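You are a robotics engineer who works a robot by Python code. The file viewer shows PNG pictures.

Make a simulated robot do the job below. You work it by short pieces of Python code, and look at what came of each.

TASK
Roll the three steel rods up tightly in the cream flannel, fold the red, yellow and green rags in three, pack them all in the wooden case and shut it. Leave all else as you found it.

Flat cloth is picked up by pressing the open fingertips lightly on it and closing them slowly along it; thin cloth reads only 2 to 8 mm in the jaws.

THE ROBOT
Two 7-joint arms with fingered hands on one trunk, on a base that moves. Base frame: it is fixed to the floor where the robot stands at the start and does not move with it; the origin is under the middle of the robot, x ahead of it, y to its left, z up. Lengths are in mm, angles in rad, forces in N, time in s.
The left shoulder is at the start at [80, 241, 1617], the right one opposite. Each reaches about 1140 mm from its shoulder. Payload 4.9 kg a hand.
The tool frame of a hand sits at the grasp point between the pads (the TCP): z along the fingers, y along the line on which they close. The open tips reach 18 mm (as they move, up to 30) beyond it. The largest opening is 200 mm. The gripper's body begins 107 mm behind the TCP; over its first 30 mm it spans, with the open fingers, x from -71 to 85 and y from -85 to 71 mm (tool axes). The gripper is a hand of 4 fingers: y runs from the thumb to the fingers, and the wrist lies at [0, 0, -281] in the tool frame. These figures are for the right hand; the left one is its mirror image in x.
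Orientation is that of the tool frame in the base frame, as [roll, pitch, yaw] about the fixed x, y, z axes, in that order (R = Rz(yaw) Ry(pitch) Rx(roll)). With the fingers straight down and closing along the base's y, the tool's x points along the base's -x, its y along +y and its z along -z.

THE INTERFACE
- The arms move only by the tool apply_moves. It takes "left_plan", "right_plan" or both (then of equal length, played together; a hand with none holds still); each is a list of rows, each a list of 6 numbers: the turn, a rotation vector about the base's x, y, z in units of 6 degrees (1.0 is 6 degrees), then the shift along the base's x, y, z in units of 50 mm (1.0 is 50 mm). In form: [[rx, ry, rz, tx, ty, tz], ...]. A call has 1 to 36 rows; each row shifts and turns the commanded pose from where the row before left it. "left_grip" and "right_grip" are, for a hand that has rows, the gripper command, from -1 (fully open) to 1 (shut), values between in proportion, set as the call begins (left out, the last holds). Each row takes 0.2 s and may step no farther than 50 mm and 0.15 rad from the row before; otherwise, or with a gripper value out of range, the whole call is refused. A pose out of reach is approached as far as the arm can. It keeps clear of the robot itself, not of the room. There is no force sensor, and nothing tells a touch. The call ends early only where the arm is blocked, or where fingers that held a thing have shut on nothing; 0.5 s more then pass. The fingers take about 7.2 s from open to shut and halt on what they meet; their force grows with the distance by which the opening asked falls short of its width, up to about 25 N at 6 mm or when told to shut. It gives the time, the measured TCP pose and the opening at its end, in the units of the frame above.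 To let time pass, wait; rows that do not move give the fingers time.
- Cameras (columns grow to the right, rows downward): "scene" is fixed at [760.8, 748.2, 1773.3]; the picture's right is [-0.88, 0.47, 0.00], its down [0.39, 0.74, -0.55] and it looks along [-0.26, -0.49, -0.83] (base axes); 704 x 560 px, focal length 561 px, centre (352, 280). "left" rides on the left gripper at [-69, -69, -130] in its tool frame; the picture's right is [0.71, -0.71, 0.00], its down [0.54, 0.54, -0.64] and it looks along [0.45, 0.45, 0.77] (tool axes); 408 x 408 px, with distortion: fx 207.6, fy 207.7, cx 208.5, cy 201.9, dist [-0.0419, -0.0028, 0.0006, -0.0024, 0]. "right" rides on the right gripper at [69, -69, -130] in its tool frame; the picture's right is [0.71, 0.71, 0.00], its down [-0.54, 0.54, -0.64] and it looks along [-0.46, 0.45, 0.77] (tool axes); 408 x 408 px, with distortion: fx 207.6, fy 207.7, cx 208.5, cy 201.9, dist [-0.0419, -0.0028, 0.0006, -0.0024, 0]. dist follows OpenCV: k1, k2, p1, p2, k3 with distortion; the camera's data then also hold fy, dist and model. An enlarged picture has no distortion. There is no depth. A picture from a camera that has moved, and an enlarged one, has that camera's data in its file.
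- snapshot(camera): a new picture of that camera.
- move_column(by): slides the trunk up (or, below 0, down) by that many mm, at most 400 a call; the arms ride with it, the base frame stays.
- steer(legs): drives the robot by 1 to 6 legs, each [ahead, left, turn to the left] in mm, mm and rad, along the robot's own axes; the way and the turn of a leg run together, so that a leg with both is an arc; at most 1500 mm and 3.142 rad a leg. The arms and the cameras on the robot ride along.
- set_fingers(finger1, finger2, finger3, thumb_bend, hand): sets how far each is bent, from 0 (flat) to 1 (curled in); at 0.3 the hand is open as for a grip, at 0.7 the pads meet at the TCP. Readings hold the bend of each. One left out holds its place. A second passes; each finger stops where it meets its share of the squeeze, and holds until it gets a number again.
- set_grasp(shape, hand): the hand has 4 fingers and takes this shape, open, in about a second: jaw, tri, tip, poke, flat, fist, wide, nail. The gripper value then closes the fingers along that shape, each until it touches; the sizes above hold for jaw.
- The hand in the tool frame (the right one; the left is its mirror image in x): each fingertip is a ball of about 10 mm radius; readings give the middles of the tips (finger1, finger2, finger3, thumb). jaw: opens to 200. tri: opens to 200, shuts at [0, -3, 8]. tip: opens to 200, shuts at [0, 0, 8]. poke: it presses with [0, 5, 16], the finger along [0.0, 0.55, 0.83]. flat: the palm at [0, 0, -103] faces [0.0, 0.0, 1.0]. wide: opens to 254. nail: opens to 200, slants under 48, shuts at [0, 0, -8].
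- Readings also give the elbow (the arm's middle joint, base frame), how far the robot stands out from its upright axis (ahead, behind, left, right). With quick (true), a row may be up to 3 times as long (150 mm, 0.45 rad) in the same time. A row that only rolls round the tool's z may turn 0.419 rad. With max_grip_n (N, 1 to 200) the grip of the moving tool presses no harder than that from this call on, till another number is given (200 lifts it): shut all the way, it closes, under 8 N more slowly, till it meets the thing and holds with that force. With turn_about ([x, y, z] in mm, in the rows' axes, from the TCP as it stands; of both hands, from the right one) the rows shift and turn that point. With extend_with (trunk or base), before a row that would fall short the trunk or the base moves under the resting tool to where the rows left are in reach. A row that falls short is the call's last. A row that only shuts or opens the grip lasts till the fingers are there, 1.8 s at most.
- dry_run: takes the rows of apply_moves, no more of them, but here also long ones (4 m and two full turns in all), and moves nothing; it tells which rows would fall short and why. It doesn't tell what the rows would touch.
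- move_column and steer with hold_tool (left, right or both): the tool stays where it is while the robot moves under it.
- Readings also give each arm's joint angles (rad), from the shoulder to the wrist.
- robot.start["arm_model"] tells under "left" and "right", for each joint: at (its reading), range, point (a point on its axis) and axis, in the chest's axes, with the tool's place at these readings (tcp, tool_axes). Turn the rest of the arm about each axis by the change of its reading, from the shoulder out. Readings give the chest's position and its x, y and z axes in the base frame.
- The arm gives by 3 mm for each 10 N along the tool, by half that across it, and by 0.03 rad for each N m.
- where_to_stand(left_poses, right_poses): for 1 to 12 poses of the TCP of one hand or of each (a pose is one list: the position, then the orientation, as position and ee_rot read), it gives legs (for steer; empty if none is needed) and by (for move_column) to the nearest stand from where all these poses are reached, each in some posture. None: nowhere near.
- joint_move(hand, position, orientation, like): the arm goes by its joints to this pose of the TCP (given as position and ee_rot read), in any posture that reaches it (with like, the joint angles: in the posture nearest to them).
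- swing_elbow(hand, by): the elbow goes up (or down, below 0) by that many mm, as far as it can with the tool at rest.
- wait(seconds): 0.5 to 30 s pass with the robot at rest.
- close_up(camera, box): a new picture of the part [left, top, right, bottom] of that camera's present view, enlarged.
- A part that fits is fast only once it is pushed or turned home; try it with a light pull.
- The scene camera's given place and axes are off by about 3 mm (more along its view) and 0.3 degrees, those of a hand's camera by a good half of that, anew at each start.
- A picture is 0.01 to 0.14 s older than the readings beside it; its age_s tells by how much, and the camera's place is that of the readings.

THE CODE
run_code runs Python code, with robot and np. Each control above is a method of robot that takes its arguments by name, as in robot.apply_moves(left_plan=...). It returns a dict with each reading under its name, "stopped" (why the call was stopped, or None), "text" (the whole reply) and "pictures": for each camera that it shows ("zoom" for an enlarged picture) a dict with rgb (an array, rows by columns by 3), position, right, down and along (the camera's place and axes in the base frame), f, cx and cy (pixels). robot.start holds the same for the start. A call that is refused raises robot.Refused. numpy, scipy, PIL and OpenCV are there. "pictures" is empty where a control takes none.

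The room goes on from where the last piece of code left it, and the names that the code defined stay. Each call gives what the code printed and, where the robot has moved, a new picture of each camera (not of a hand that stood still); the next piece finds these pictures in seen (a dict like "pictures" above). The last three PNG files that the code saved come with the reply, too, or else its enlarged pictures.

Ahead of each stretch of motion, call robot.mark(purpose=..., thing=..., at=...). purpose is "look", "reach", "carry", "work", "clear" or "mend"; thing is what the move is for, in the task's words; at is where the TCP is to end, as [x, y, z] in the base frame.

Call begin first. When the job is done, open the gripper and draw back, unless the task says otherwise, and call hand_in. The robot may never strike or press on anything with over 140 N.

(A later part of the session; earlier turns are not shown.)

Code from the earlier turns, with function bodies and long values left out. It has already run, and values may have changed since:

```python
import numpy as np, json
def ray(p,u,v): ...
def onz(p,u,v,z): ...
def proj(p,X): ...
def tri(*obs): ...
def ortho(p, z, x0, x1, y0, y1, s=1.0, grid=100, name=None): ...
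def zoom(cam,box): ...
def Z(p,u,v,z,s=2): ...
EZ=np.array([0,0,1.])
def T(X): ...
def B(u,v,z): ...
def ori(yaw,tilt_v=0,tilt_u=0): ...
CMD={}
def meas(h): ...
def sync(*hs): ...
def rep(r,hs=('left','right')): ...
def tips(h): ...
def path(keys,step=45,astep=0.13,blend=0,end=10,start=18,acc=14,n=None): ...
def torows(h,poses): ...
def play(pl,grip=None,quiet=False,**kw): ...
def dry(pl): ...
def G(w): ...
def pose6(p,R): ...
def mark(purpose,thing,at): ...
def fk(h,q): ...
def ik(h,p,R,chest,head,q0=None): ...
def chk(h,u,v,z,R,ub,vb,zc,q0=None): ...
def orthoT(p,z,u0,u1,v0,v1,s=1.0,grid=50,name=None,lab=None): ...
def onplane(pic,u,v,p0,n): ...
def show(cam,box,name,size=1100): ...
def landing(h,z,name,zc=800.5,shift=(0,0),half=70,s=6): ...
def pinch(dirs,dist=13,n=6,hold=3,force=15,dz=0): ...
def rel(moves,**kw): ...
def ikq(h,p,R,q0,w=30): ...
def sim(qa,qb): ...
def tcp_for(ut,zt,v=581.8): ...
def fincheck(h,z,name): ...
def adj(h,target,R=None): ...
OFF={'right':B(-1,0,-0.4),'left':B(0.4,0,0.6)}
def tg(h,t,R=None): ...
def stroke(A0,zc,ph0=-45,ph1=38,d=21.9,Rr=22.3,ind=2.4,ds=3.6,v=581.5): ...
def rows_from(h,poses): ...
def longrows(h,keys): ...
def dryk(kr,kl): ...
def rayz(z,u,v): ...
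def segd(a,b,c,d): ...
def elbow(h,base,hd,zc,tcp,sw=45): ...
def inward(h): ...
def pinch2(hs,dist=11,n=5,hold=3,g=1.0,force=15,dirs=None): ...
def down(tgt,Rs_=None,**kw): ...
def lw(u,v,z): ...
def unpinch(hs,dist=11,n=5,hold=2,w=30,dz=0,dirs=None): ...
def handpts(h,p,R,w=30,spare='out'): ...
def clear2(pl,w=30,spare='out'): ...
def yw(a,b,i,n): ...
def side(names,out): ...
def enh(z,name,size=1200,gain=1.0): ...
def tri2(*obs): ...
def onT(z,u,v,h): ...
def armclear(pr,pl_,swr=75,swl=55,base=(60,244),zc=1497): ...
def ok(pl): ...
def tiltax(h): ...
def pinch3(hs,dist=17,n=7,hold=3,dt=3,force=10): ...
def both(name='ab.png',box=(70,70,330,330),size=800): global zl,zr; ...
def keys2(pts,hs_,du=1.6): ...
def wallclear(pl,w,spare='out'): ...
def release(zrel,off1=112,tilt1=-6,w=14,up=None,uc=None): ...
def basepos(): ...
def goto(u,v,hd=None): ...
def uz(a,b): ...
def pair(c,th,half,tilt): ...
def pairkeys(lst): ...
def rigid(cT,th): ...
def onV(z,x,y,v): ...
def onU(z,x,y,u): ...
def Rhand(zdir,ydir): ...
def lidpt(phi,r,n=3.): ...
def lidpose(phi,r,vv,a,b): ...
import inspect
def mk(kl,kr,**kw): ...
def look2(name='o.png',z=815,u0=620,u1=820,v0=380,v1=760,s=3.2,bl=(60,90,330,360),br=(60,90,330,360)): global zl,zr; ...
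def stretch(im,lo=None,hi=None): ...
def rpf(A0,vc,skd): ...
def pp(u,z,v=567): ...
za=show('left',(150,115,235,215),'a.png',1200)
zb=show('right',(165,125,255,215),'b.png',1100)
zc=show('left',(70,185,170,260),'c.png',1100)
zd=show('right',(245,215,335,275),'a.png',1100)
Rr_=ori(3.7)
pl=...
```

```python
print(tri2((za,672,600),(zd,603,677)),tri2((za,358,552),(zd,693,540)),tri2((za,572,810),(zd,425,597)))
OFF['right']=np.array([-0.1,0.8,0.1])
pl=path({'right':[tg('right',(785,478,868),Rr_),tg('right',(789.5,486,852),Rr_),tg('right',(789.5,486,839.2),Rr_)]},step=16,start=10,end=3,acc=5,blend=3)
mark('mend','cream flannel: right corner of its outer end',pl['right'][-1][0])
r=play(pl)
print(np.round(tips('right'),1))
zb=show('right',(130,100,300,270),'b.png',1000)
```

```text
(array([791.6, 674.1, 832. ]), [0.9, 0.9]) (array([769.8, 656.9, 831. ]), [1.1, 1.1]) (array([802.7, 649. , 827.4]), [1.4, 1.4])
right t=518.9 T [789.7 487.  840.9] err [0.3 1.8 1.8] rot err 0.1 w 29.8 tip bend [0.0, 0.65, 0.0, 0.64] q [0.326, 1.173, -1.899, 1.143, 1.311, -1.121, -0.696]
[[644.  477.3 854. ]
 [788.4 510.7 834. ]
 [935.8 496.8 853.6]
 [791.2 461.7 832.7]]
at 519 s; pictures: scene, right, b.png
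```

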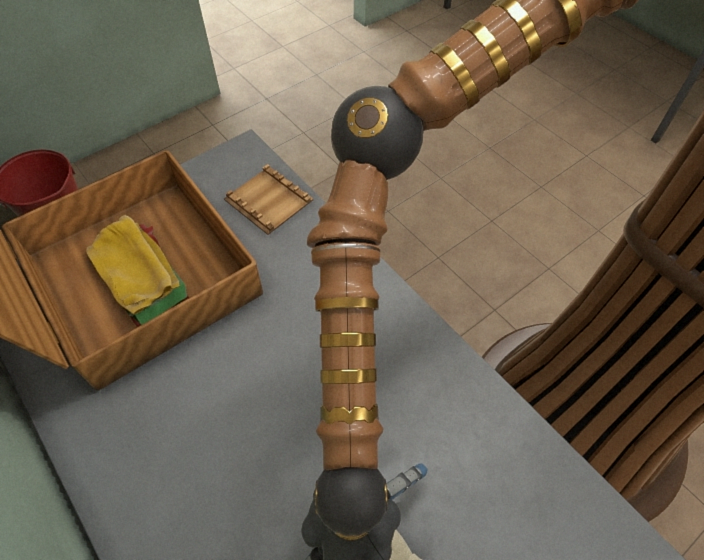

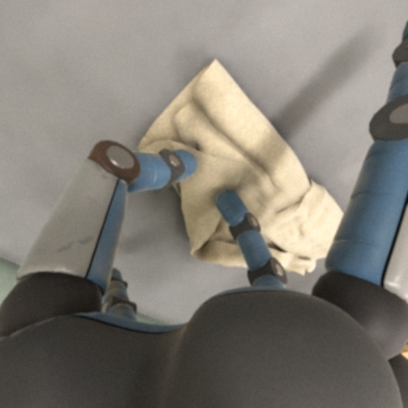

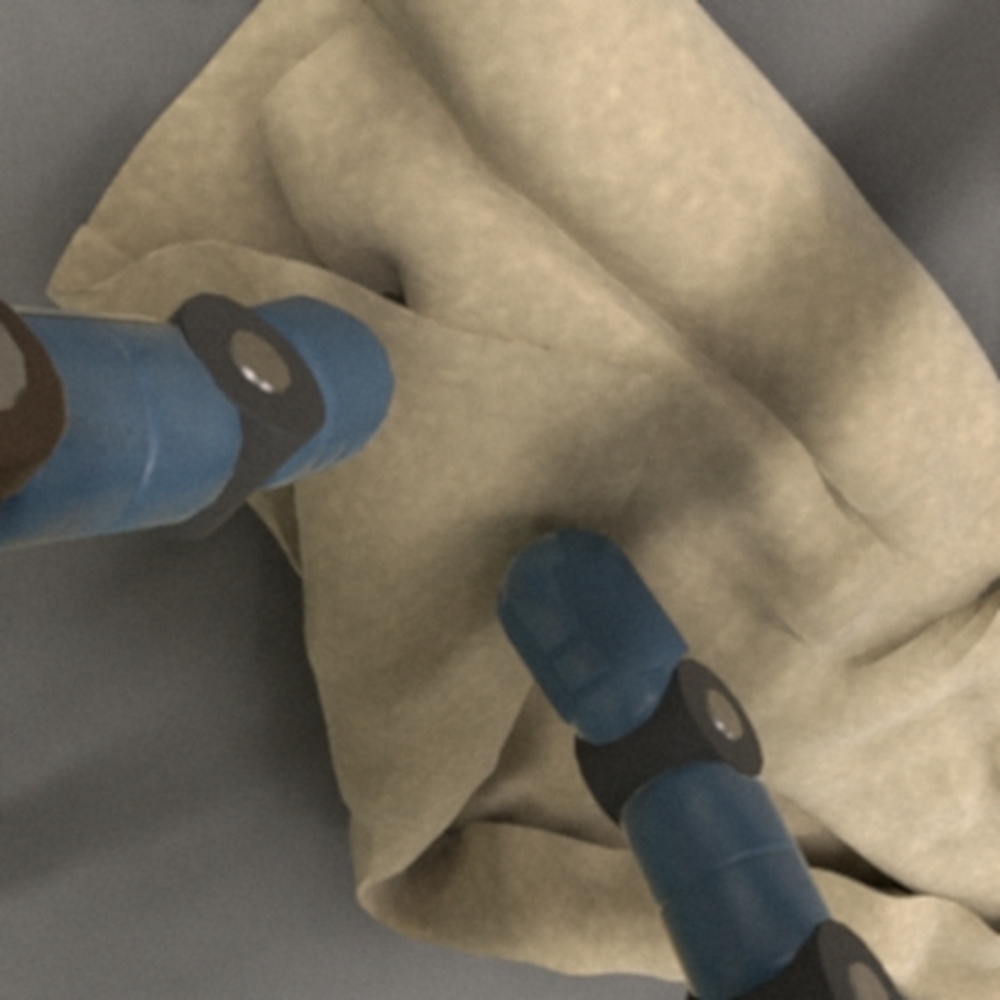

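```python
p,R=CMD['right'];d=inward('right')
rows=[(p+d*14*min(1,(i+1)/5)-EZ*0.3,R) for i in range(8)]
r=play({'right':rows},grip={'right':1.0},max_grip_n=12)
print(np.round(tips('right'),1))
zb=show('right',(130,100,300,270),'a.png',900)
pl=rel({'right':[(0,-2,8),(4,-18,24)]},n=5,step=7,start=3,end=4)
r=play(pl)
zb=show('right',(110,60,340,290),'b.png',1100)
zc=show('left',(60,130,200,270),'c.png',1000)
```

```text
right t=520.9 T [789.2 500.6 840.8] err [0.6 1.4 2. ] rot err 0.1 w 4.3 tip bend [0.0, 0.72, 0.0, 0.66] q [0.3, 1.168, -1.89, 1.131, 1.306, -1.126, -0.682]
[[648.6 491.8 850. ]
 [790.2 501.5 833.9]
 [930.1 509.7 849.8]
 [790.4 482.6 833.1]]
right t=522.4 T [792.9 482.4 863. ] err [0.3 1.2 0.2] rot err 0.1 w 3.8 tip bend [0.24, 0.72, 0.26, 0.66] q [0.351, 1.196, -1.881, 1.19, 1.307, -1.157, -0.684]
at 522 s; pictures: scene, right, a.png, b.png, c.png
```

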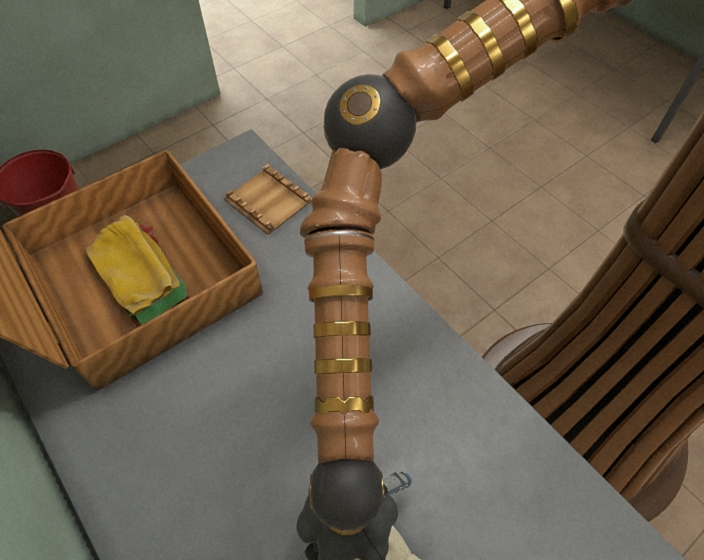

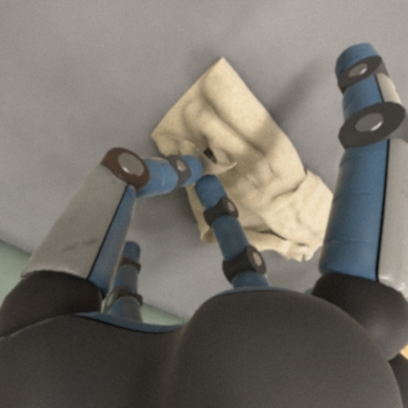

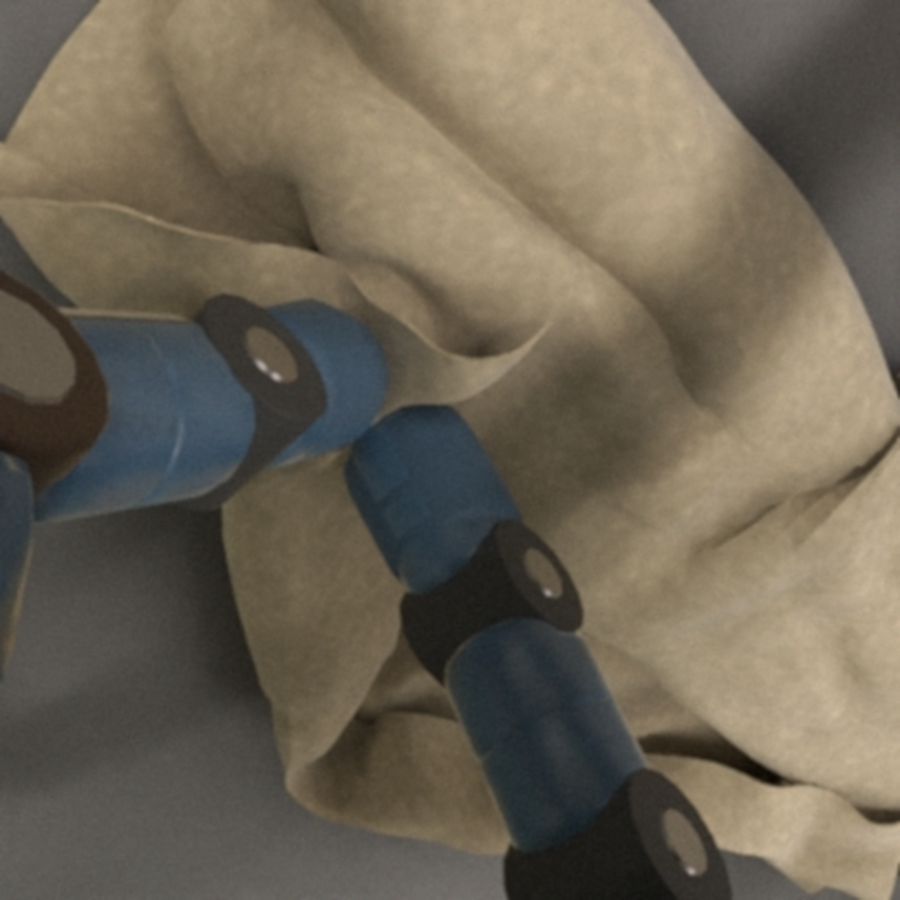

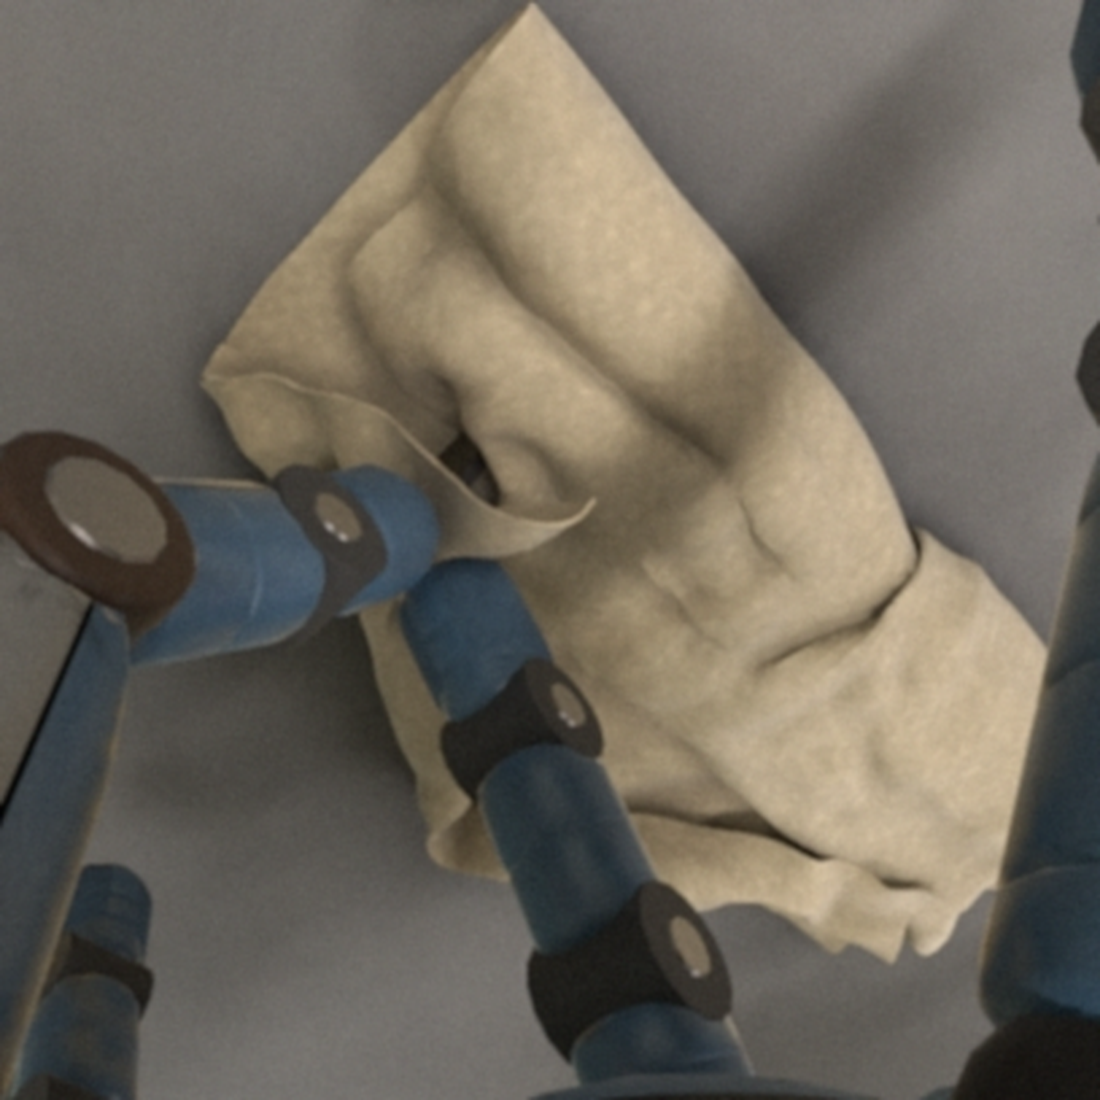

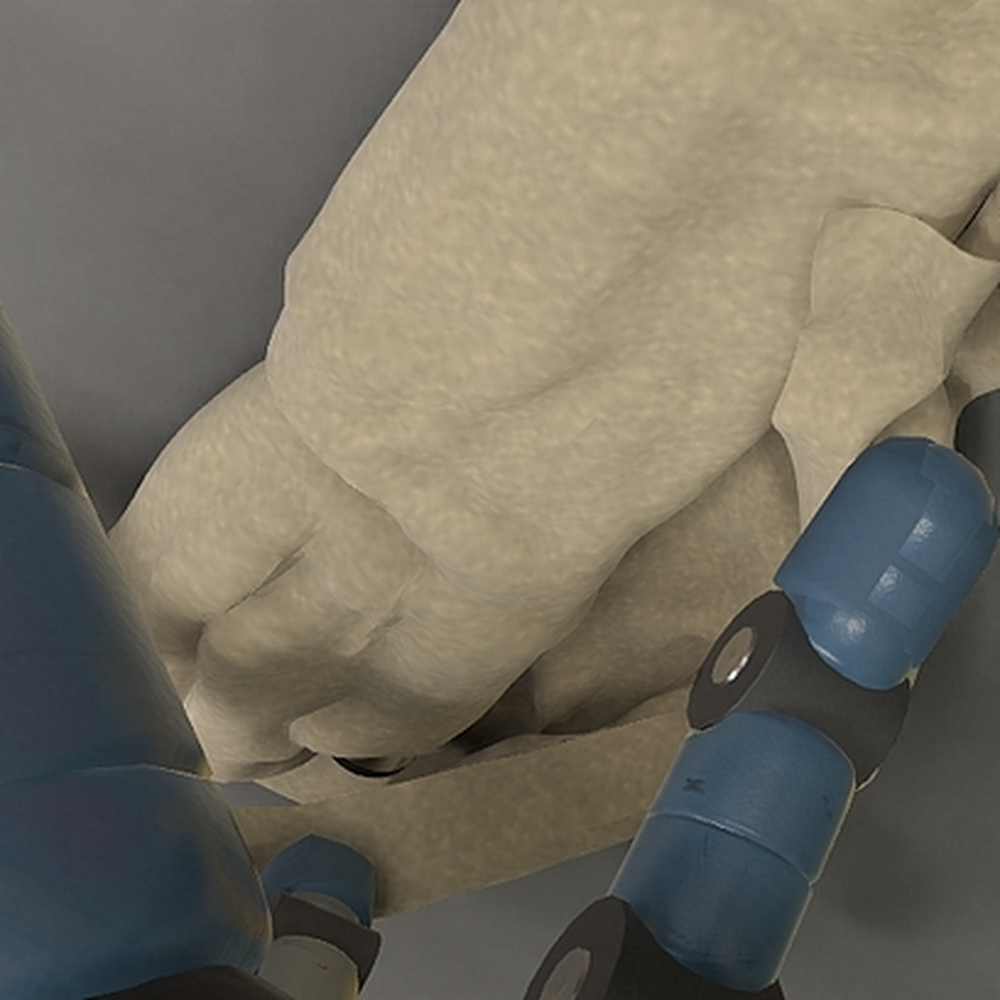

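```python
Rl_=ori(-176.3)
pl=path({'right':[tg('right',(812,462,868),Rr_),tg('right',(838,440,858),Rr_)],'left':[tg('left',(791,676,880),Rl_),tg('left',(792,662,858),Rl_)]},step=12,start=6,end=5,acc=5,blend=4)
print(clear2(pl,30),ok(pl))
mark('mend','cream flannel: corners of its outer end',pl['left'][-1][0])
r=play(pl)
za=show('left',(110,70,300,260),'a.png',1100)
zb=show('right',(130,10,380,260),'b.png',1100)
stretch(orthoT(zb,820,700,890,400,720,s=4,grid=10)).save('c.png')
```

```text
[65, 66, 68, 71, 75, 79, 81] True
right t=524.2 T [837.3 439.9 857.6] err [-0.6  0.7 -0.3] rot err 0.2 w 3.8 tip bend [0.26, 0.72, 0.27, 0.66] q [0.337, 1.192, -1.855, 1.019, 1.37, -1.141, -0.857]
left t=524.2 T [791.7 662.4 856.4] err [-0.1  0.7 -1.4] rot err 0.2 w 31.9 tip bend [0.0, 0.64, 0.0, 0.64] q [0.412, 1.283, -2.037, 1.236, 1.422, -1.044, -0.565]
at 524 s; pictures: scene, right, left, a.png, b.png, c.png
```

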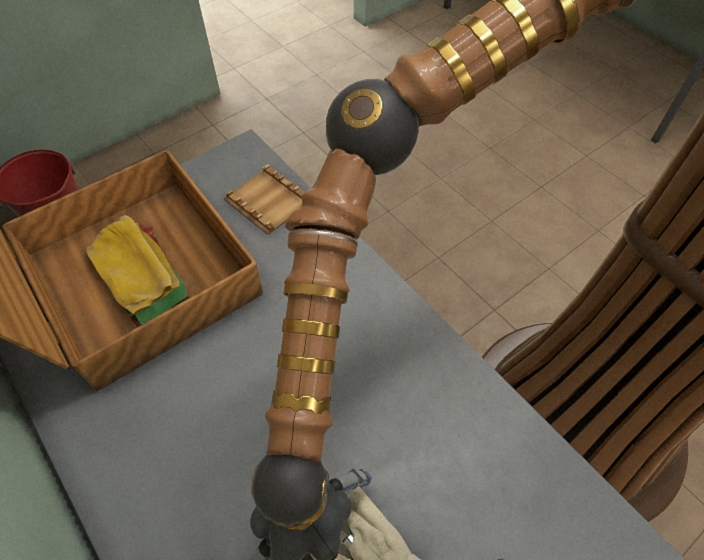

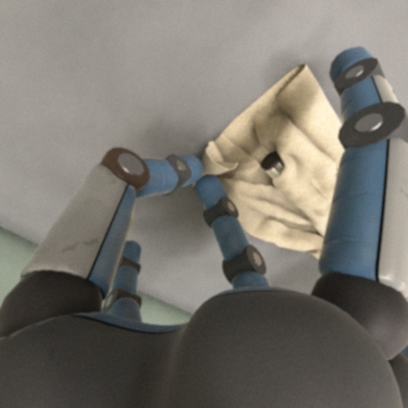

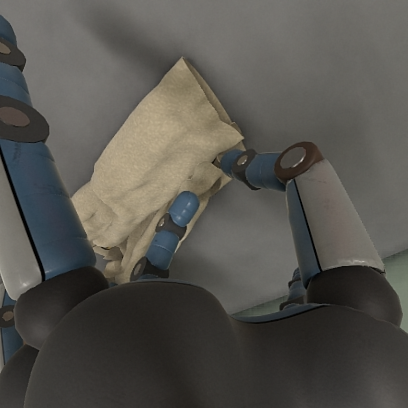

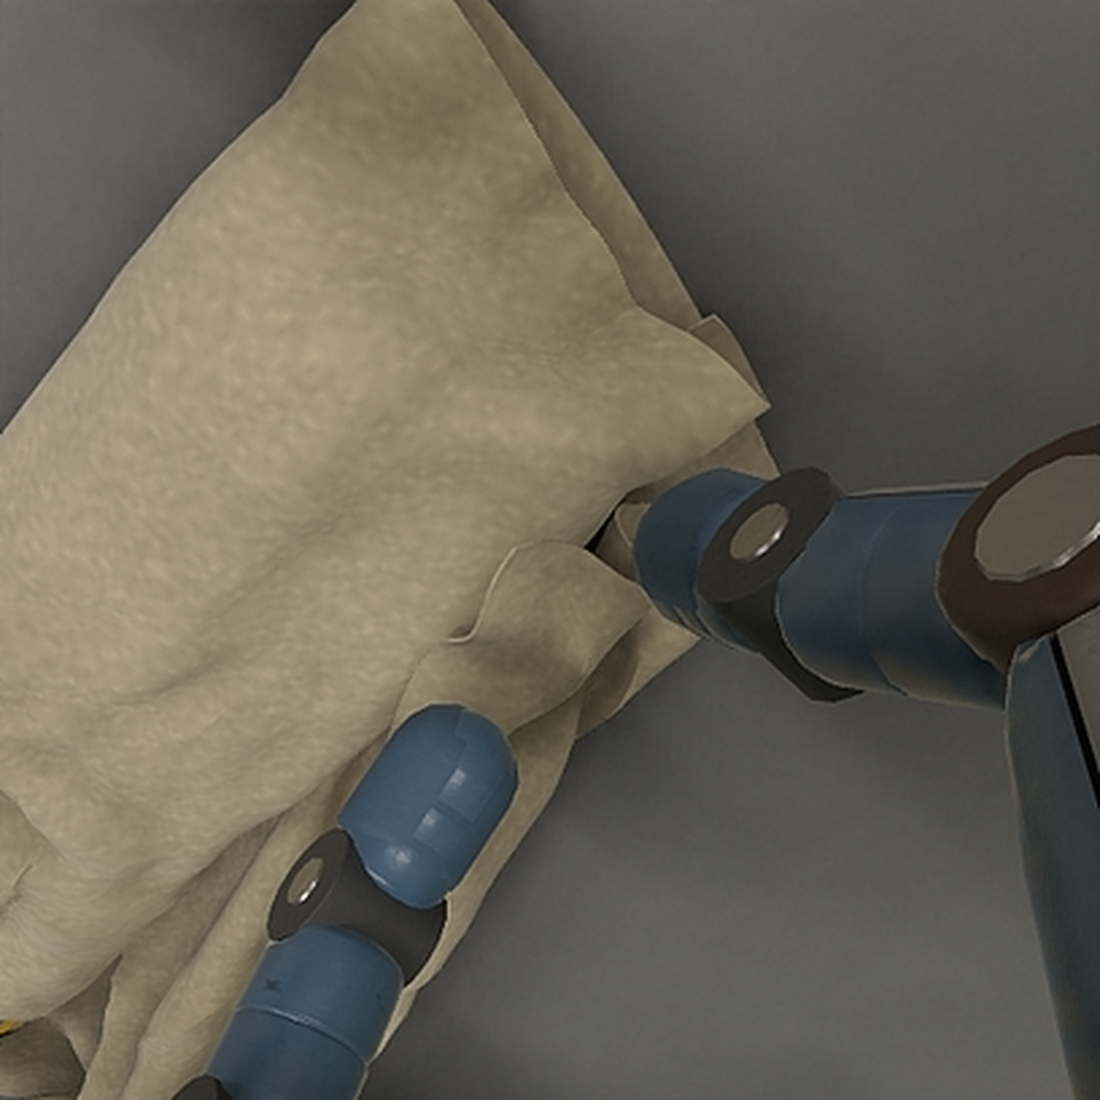

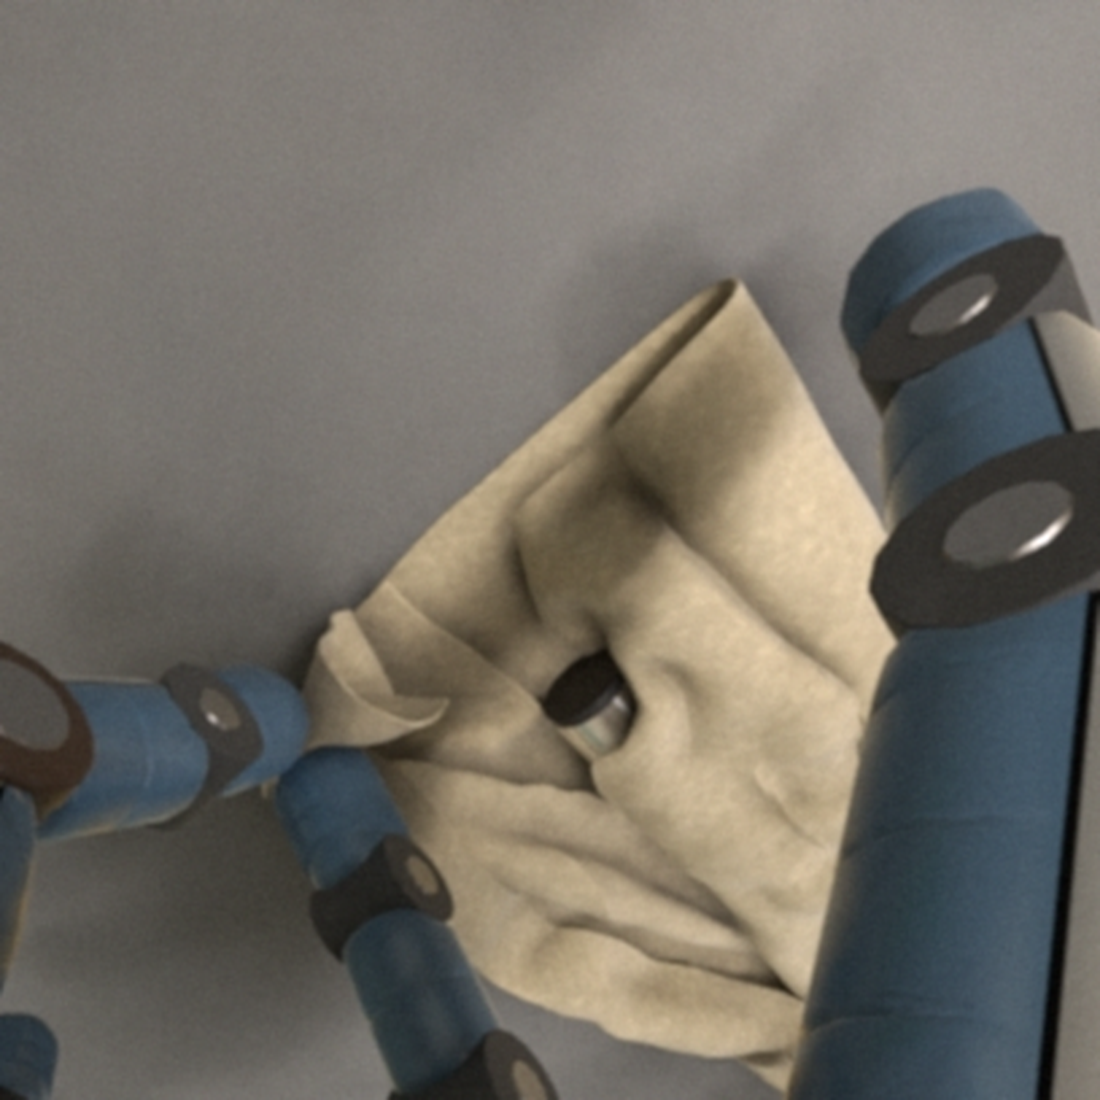

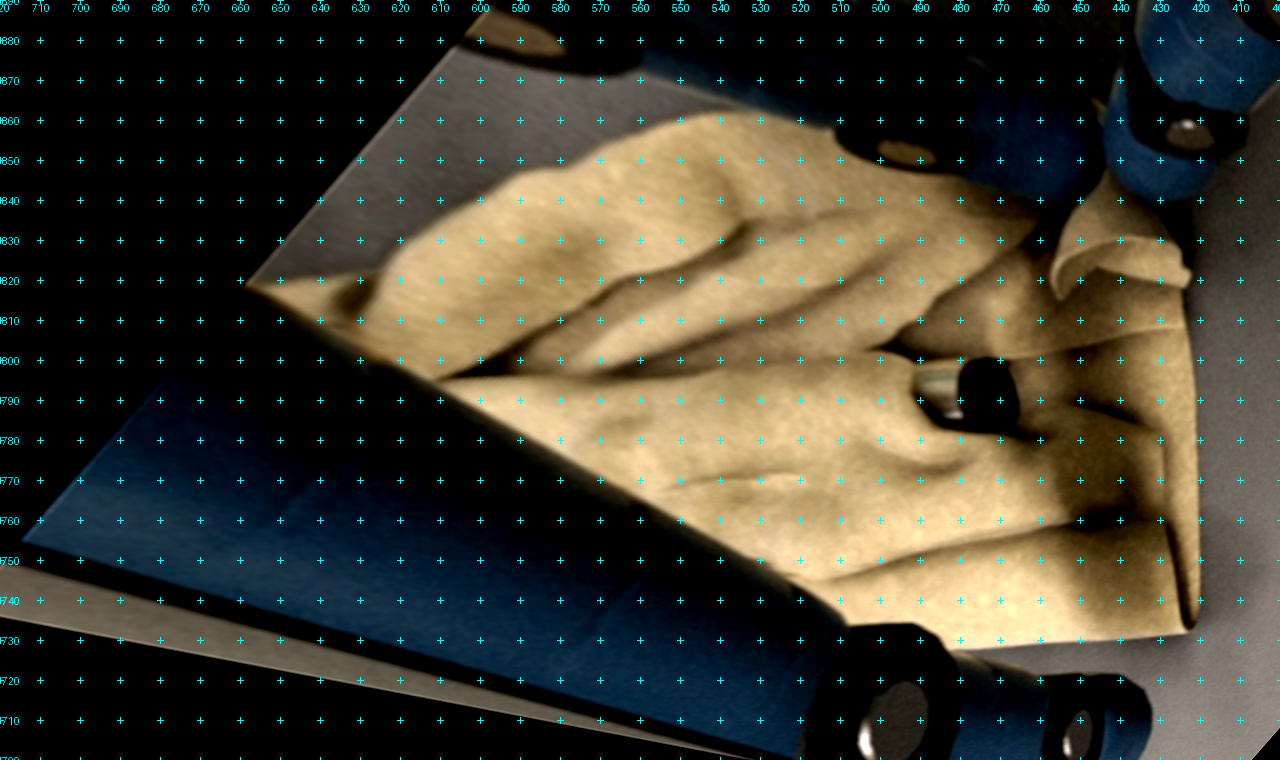

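```python
zq=show('left',(165,140,255,230),'a.png',1100)
for nm,px in dict(corner=(515,548),side=(585,545),ridge=(648,600),r2=(585,675),notch=(465,638),e=(405,700),dark=(600,535)).items():
    print(nm,[np.round(onT(za,*px,h)[:2],1) for h in (815,825,835)])
stretch(orthoT(zq,826,740,850,600,720,s=9,grid=10)).save('b.png')
print(np.round(tips('left'),1))
```

```text
corner [array([785.8, 656.1]), array([781.9, 660.2]), array([778. , 664.3])]
side [array([793. , 665.2]), array([788.7, 668.8]), array([784.4, 672.4])]
ridge [array([808.2, 666.5]), array([803., 670.]), array([797.8, 673.5])]
r2 [array([813.1, 648.1]), array([807.6, 652.6]), array([802.1, 657.2])]
notch [array([793.2, 637.3]), array([788.8, 642.5]), array([784.5, 647.7])]
e [array([795.7, 619.5]), array([791.2, 625.7]), array([786.7, 632. ])]
dark [array([793.2, 668.3]), array([788.9, 671.7]), array([784.6, 675.1])]
[[645.6 652.6 870.9]
 [793.  636.5 847.9]
 [936.7 672.2 868.7]
 [790.7 688.  847.5]]
at 524 s; pictures: a.png, b.png
```

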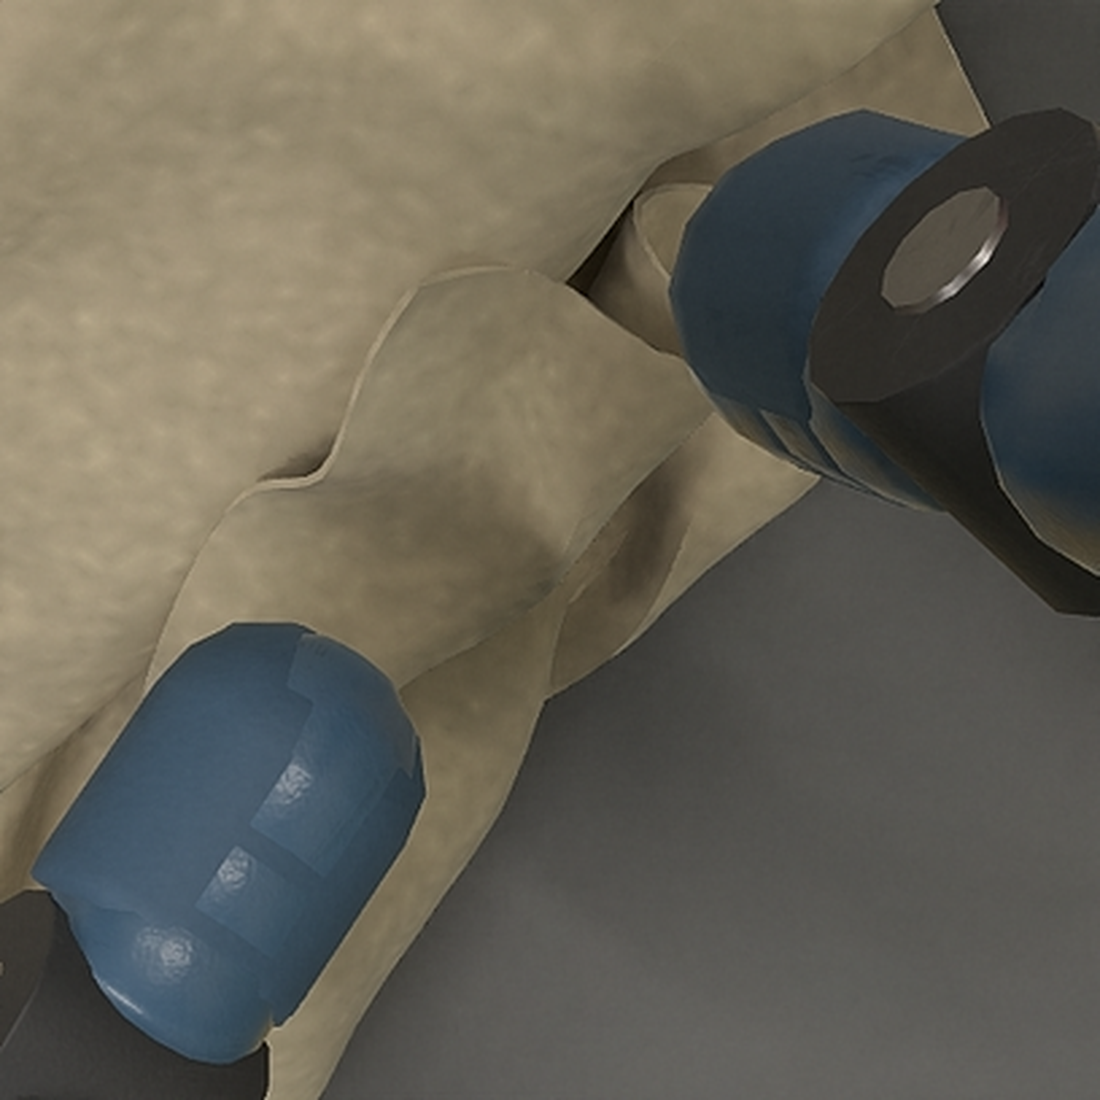

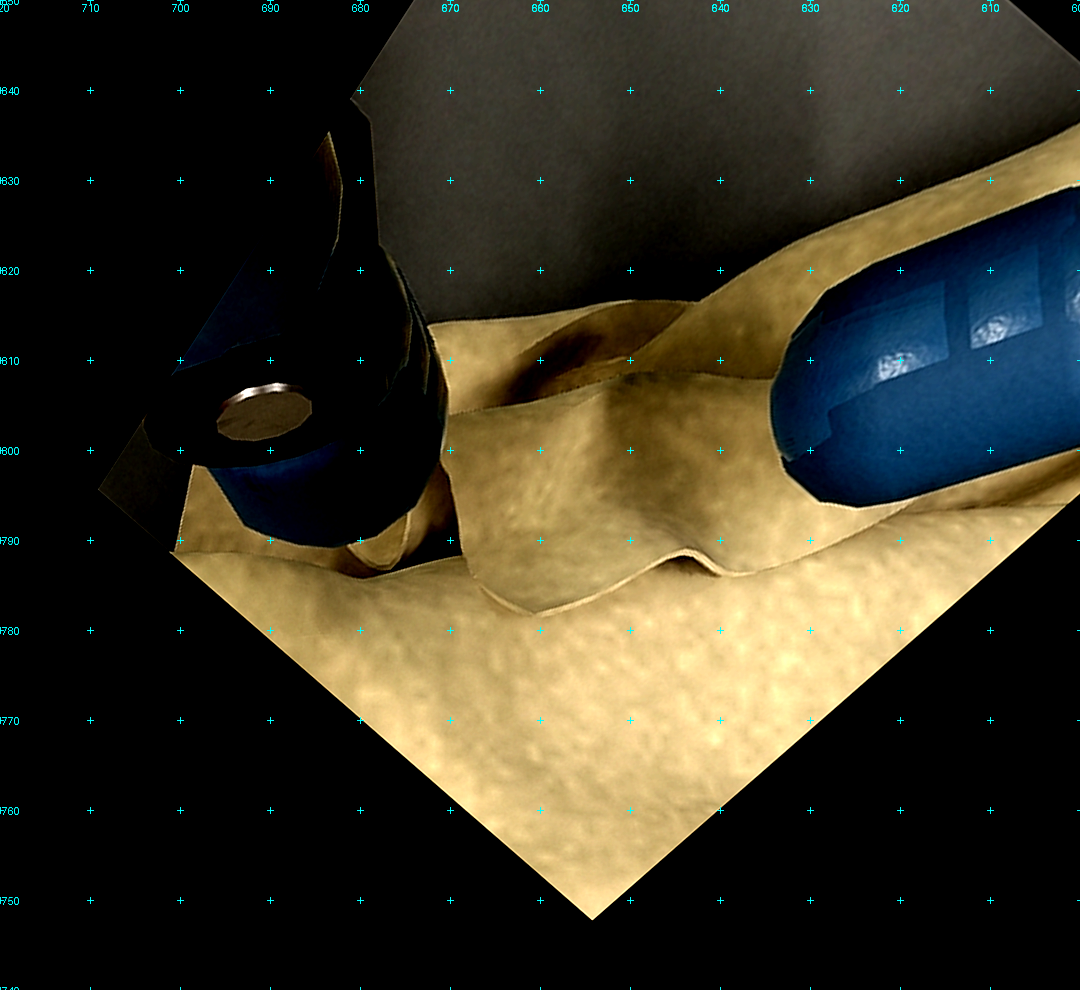

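```python
mark('mend','cream flannel: left corner of its outer end',B(793.5,657,837.3))
r=down({'left':(793.5,657,837.0)},n=4)
zq=show('left',(150,125,270,245),'a.png',900)
p,R=CMD['left'];d=inward('left')
rows=[(p+d*3*min(1,(i+1)/5),R) for i in range(8)]
r=play({'left':rows},grip={'left':1.0},max_grip_n=12)
print(np.round(tips('left'),1))
zq=show('left',(150,125,270,245),'b.png',900)
```

```text
left t=525.4 T [793.5 656.6 837.2] err [-0.1  0.2 -1.2] rot err 0.2 w 31.9 tip bend [0.0, 0.64, 0.0, 0.64] q [0.386, 1.248, -2.032, 1.18, 1.415, -1.03, -0.586]
left t=528.7 T [793.6 653.5 837.1] err [-0.2  0.2 -1.3] rot err 0.2 w 0.0 tip bend [0.24, 0.68, 0.25, 0.7] q [0.38, 1.246, -2.03, 1.176, 1.414, -1.031, -0.583]
[[675.7 645.9 831.8]
 [793.6 647.1 826.4]
 [911.5 662.1 831.6]
 [792.4 661.1 827.9]]
at 529 s; pictures: scene, left, a.png, b.png
```

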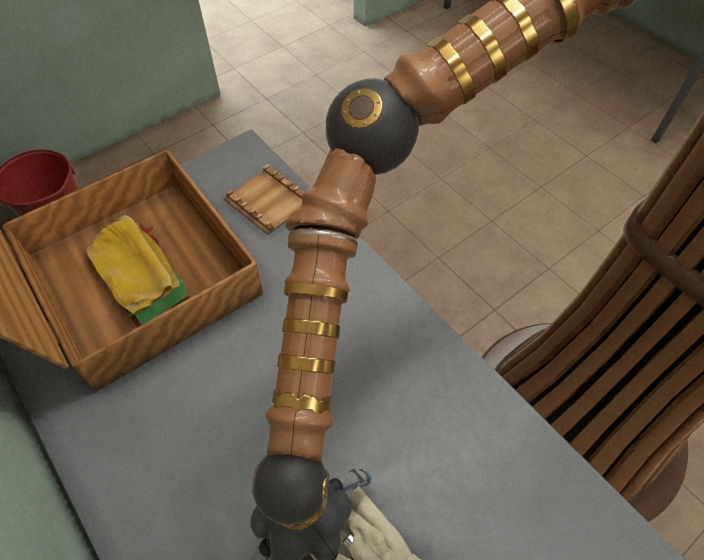

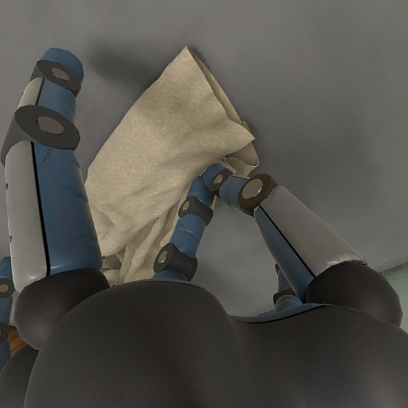

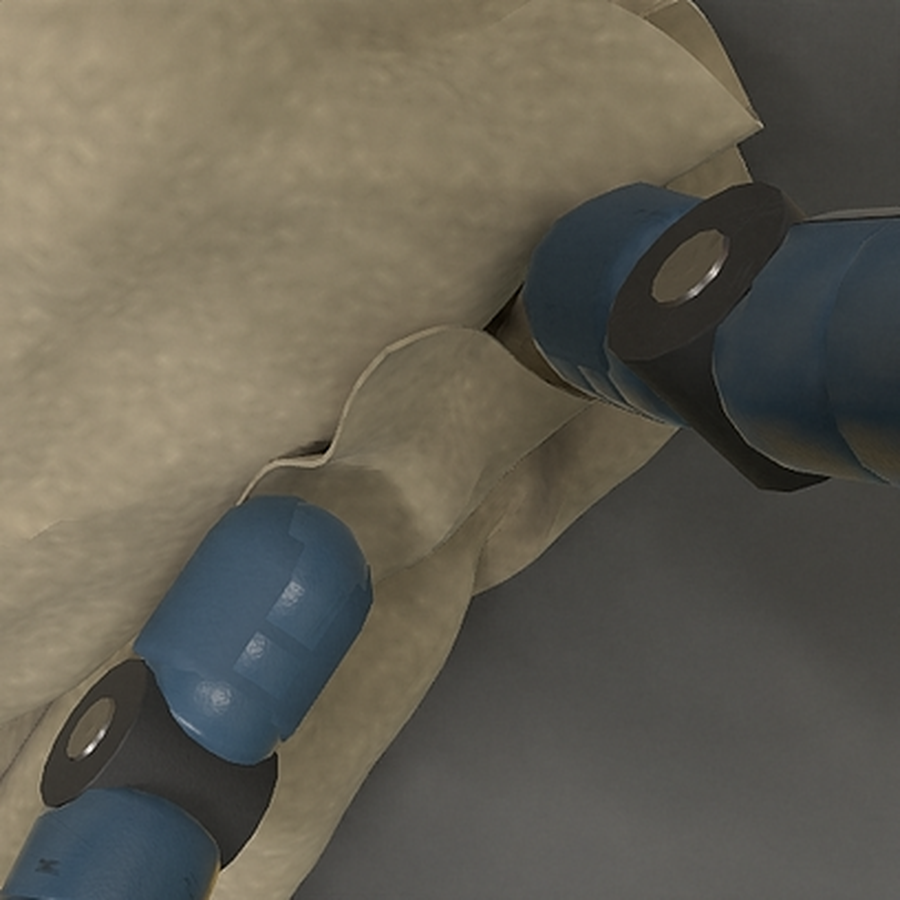

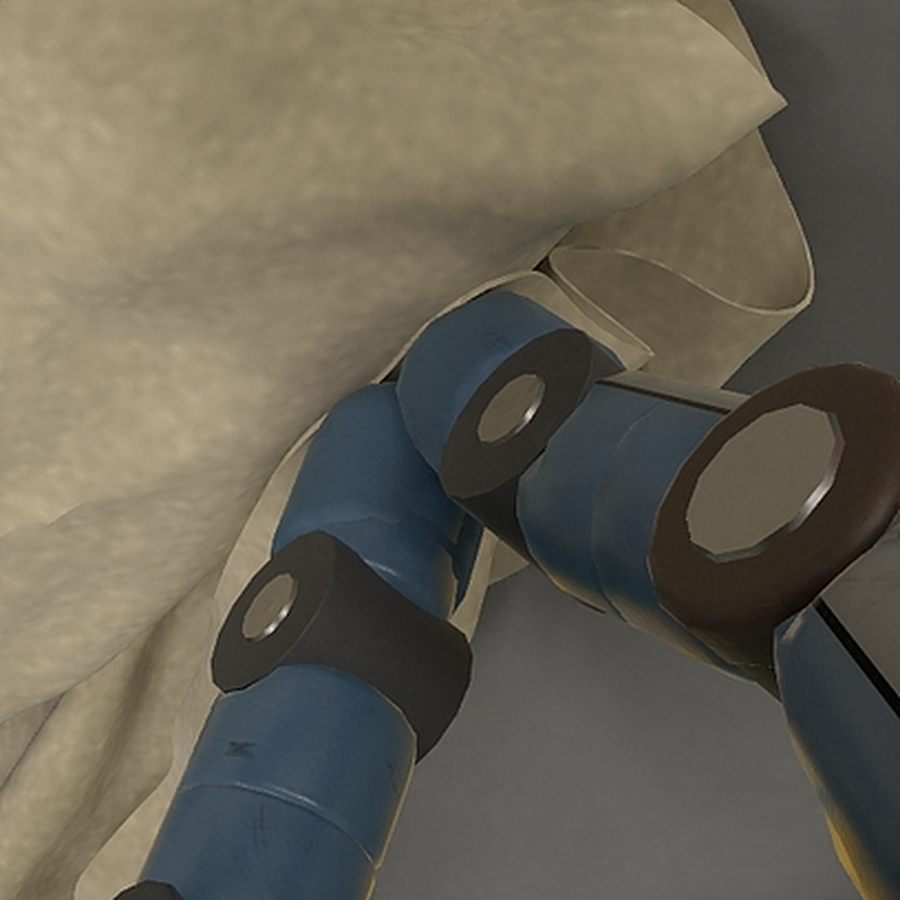

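```python
p,R=CMD['left']
a=adj('left',(800,648,848));b=adj('left',(804.5,643,846));c=adj('left',(804.5,643,820.2))
rows=[(p+EZ*5,R),(p+EZ*9+B(1,-1,0),R),a,((a[0]+b[0])/2,R),b,b]+[(b[0]+(c[0]-b[0])*f,R) for f in (0.25,0.55,0.8,0.93,1.0)]
print(clear2({'left':rows},28))
r=play({'left':rows},grip={'left':G(28)})
print(np.round(tips('left'),1))
zq=show('left',(130,105,290,265),'a.png',1000)
```

```text
[75, 73, 67, 64, 61, 61, 62, 63, 64, 65, 65]
left t=531.4 T [804.2 642.9 821. ] err [-0.5  0.1 -0.5] rot err 0.2 w 27.9 tip bend [0.0, 0.64, 0.0, 0.64] q [0.326, 1.21, -2.011, 1.072, 1.428, -1.021, -0.63]
[[660.5 632.8 832.1]
 [805.4 618.8 812.9]
 [950.4 652.5 833. ]
 [802.4 665.6 812.8]]
at 531 s; pictures: scene, left, a.png
```

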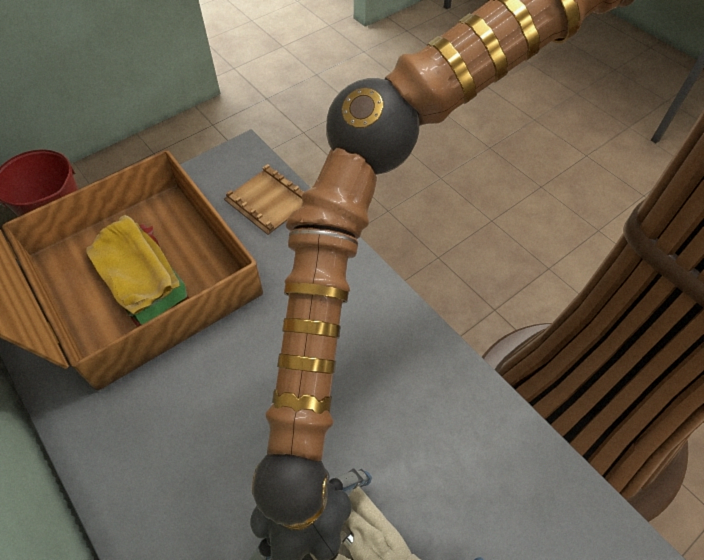

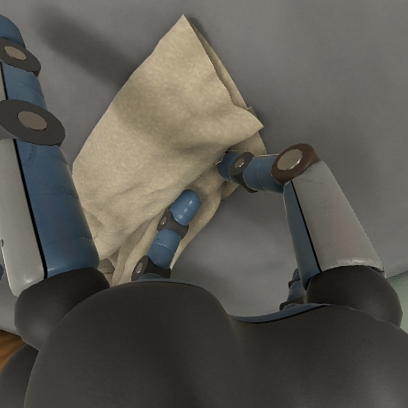

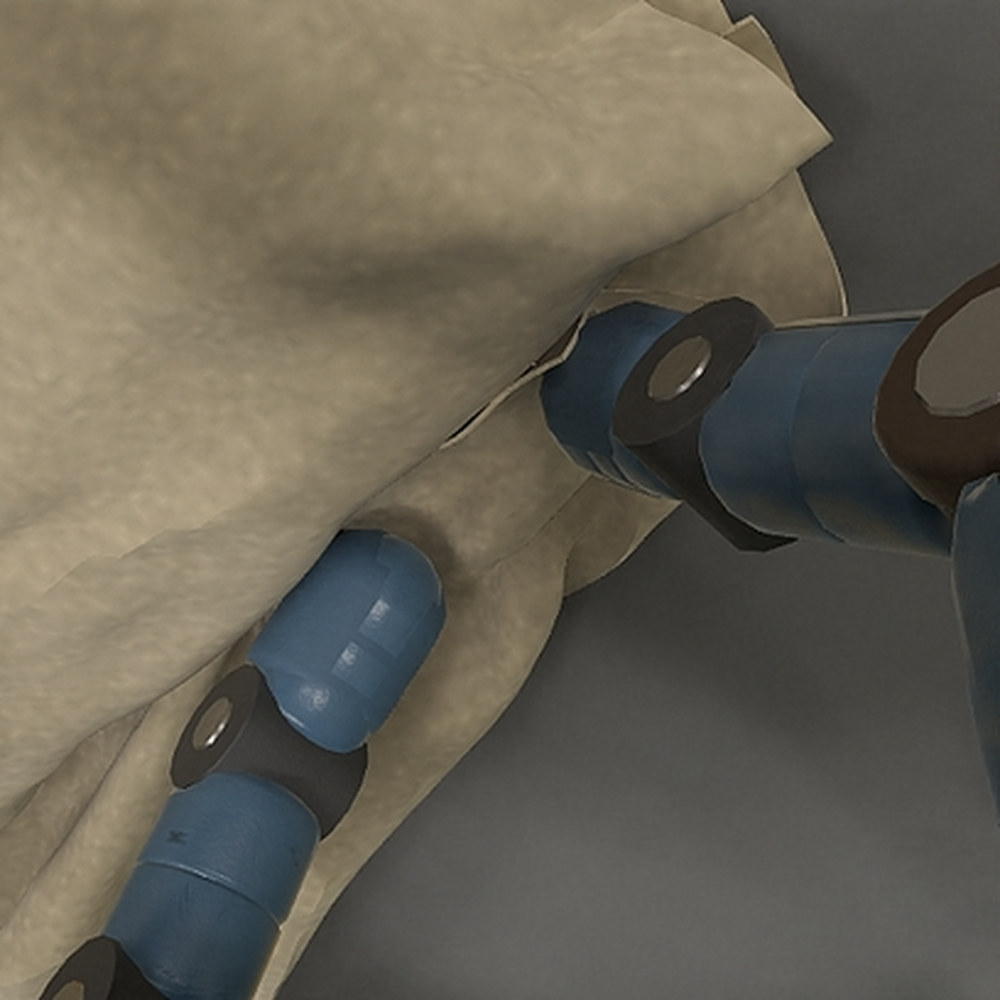

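```python
pl=rel({'left':[(2,0.5,-0.8),(22,15,-1.6),(42,32,-2.0)]},step=7,start=2,end=3,acc=3)
print(len(pl['left']),ok(pl))
r=play(pl)
print(np.round(tips('left'),1))
zq=show('left',(130,65,330,265),'a.png',1100)
stretch(orthoT(zq,806,760,900,580,740,s=7,grid=10)).save('b.png')
```

```text
10 True
left t=533.9 T [846.2 674.  820.8] err [-0.5 -0.8  1.3] rot err 0.3 w 26.8 tip bend [0.0, 0.64, 0.0, 0.65] q [0.29, 1.194, -1.969, 0.883, 1.504, -1.03, -0.808]
[[702.5 663.8 832.2]
 [847.2 649.8 812.4]
 [992.4 683.5 832.5]
 [844.3 696.6 812.6]]
at 534 s; pictures: scene, left, a.png, b.png
```

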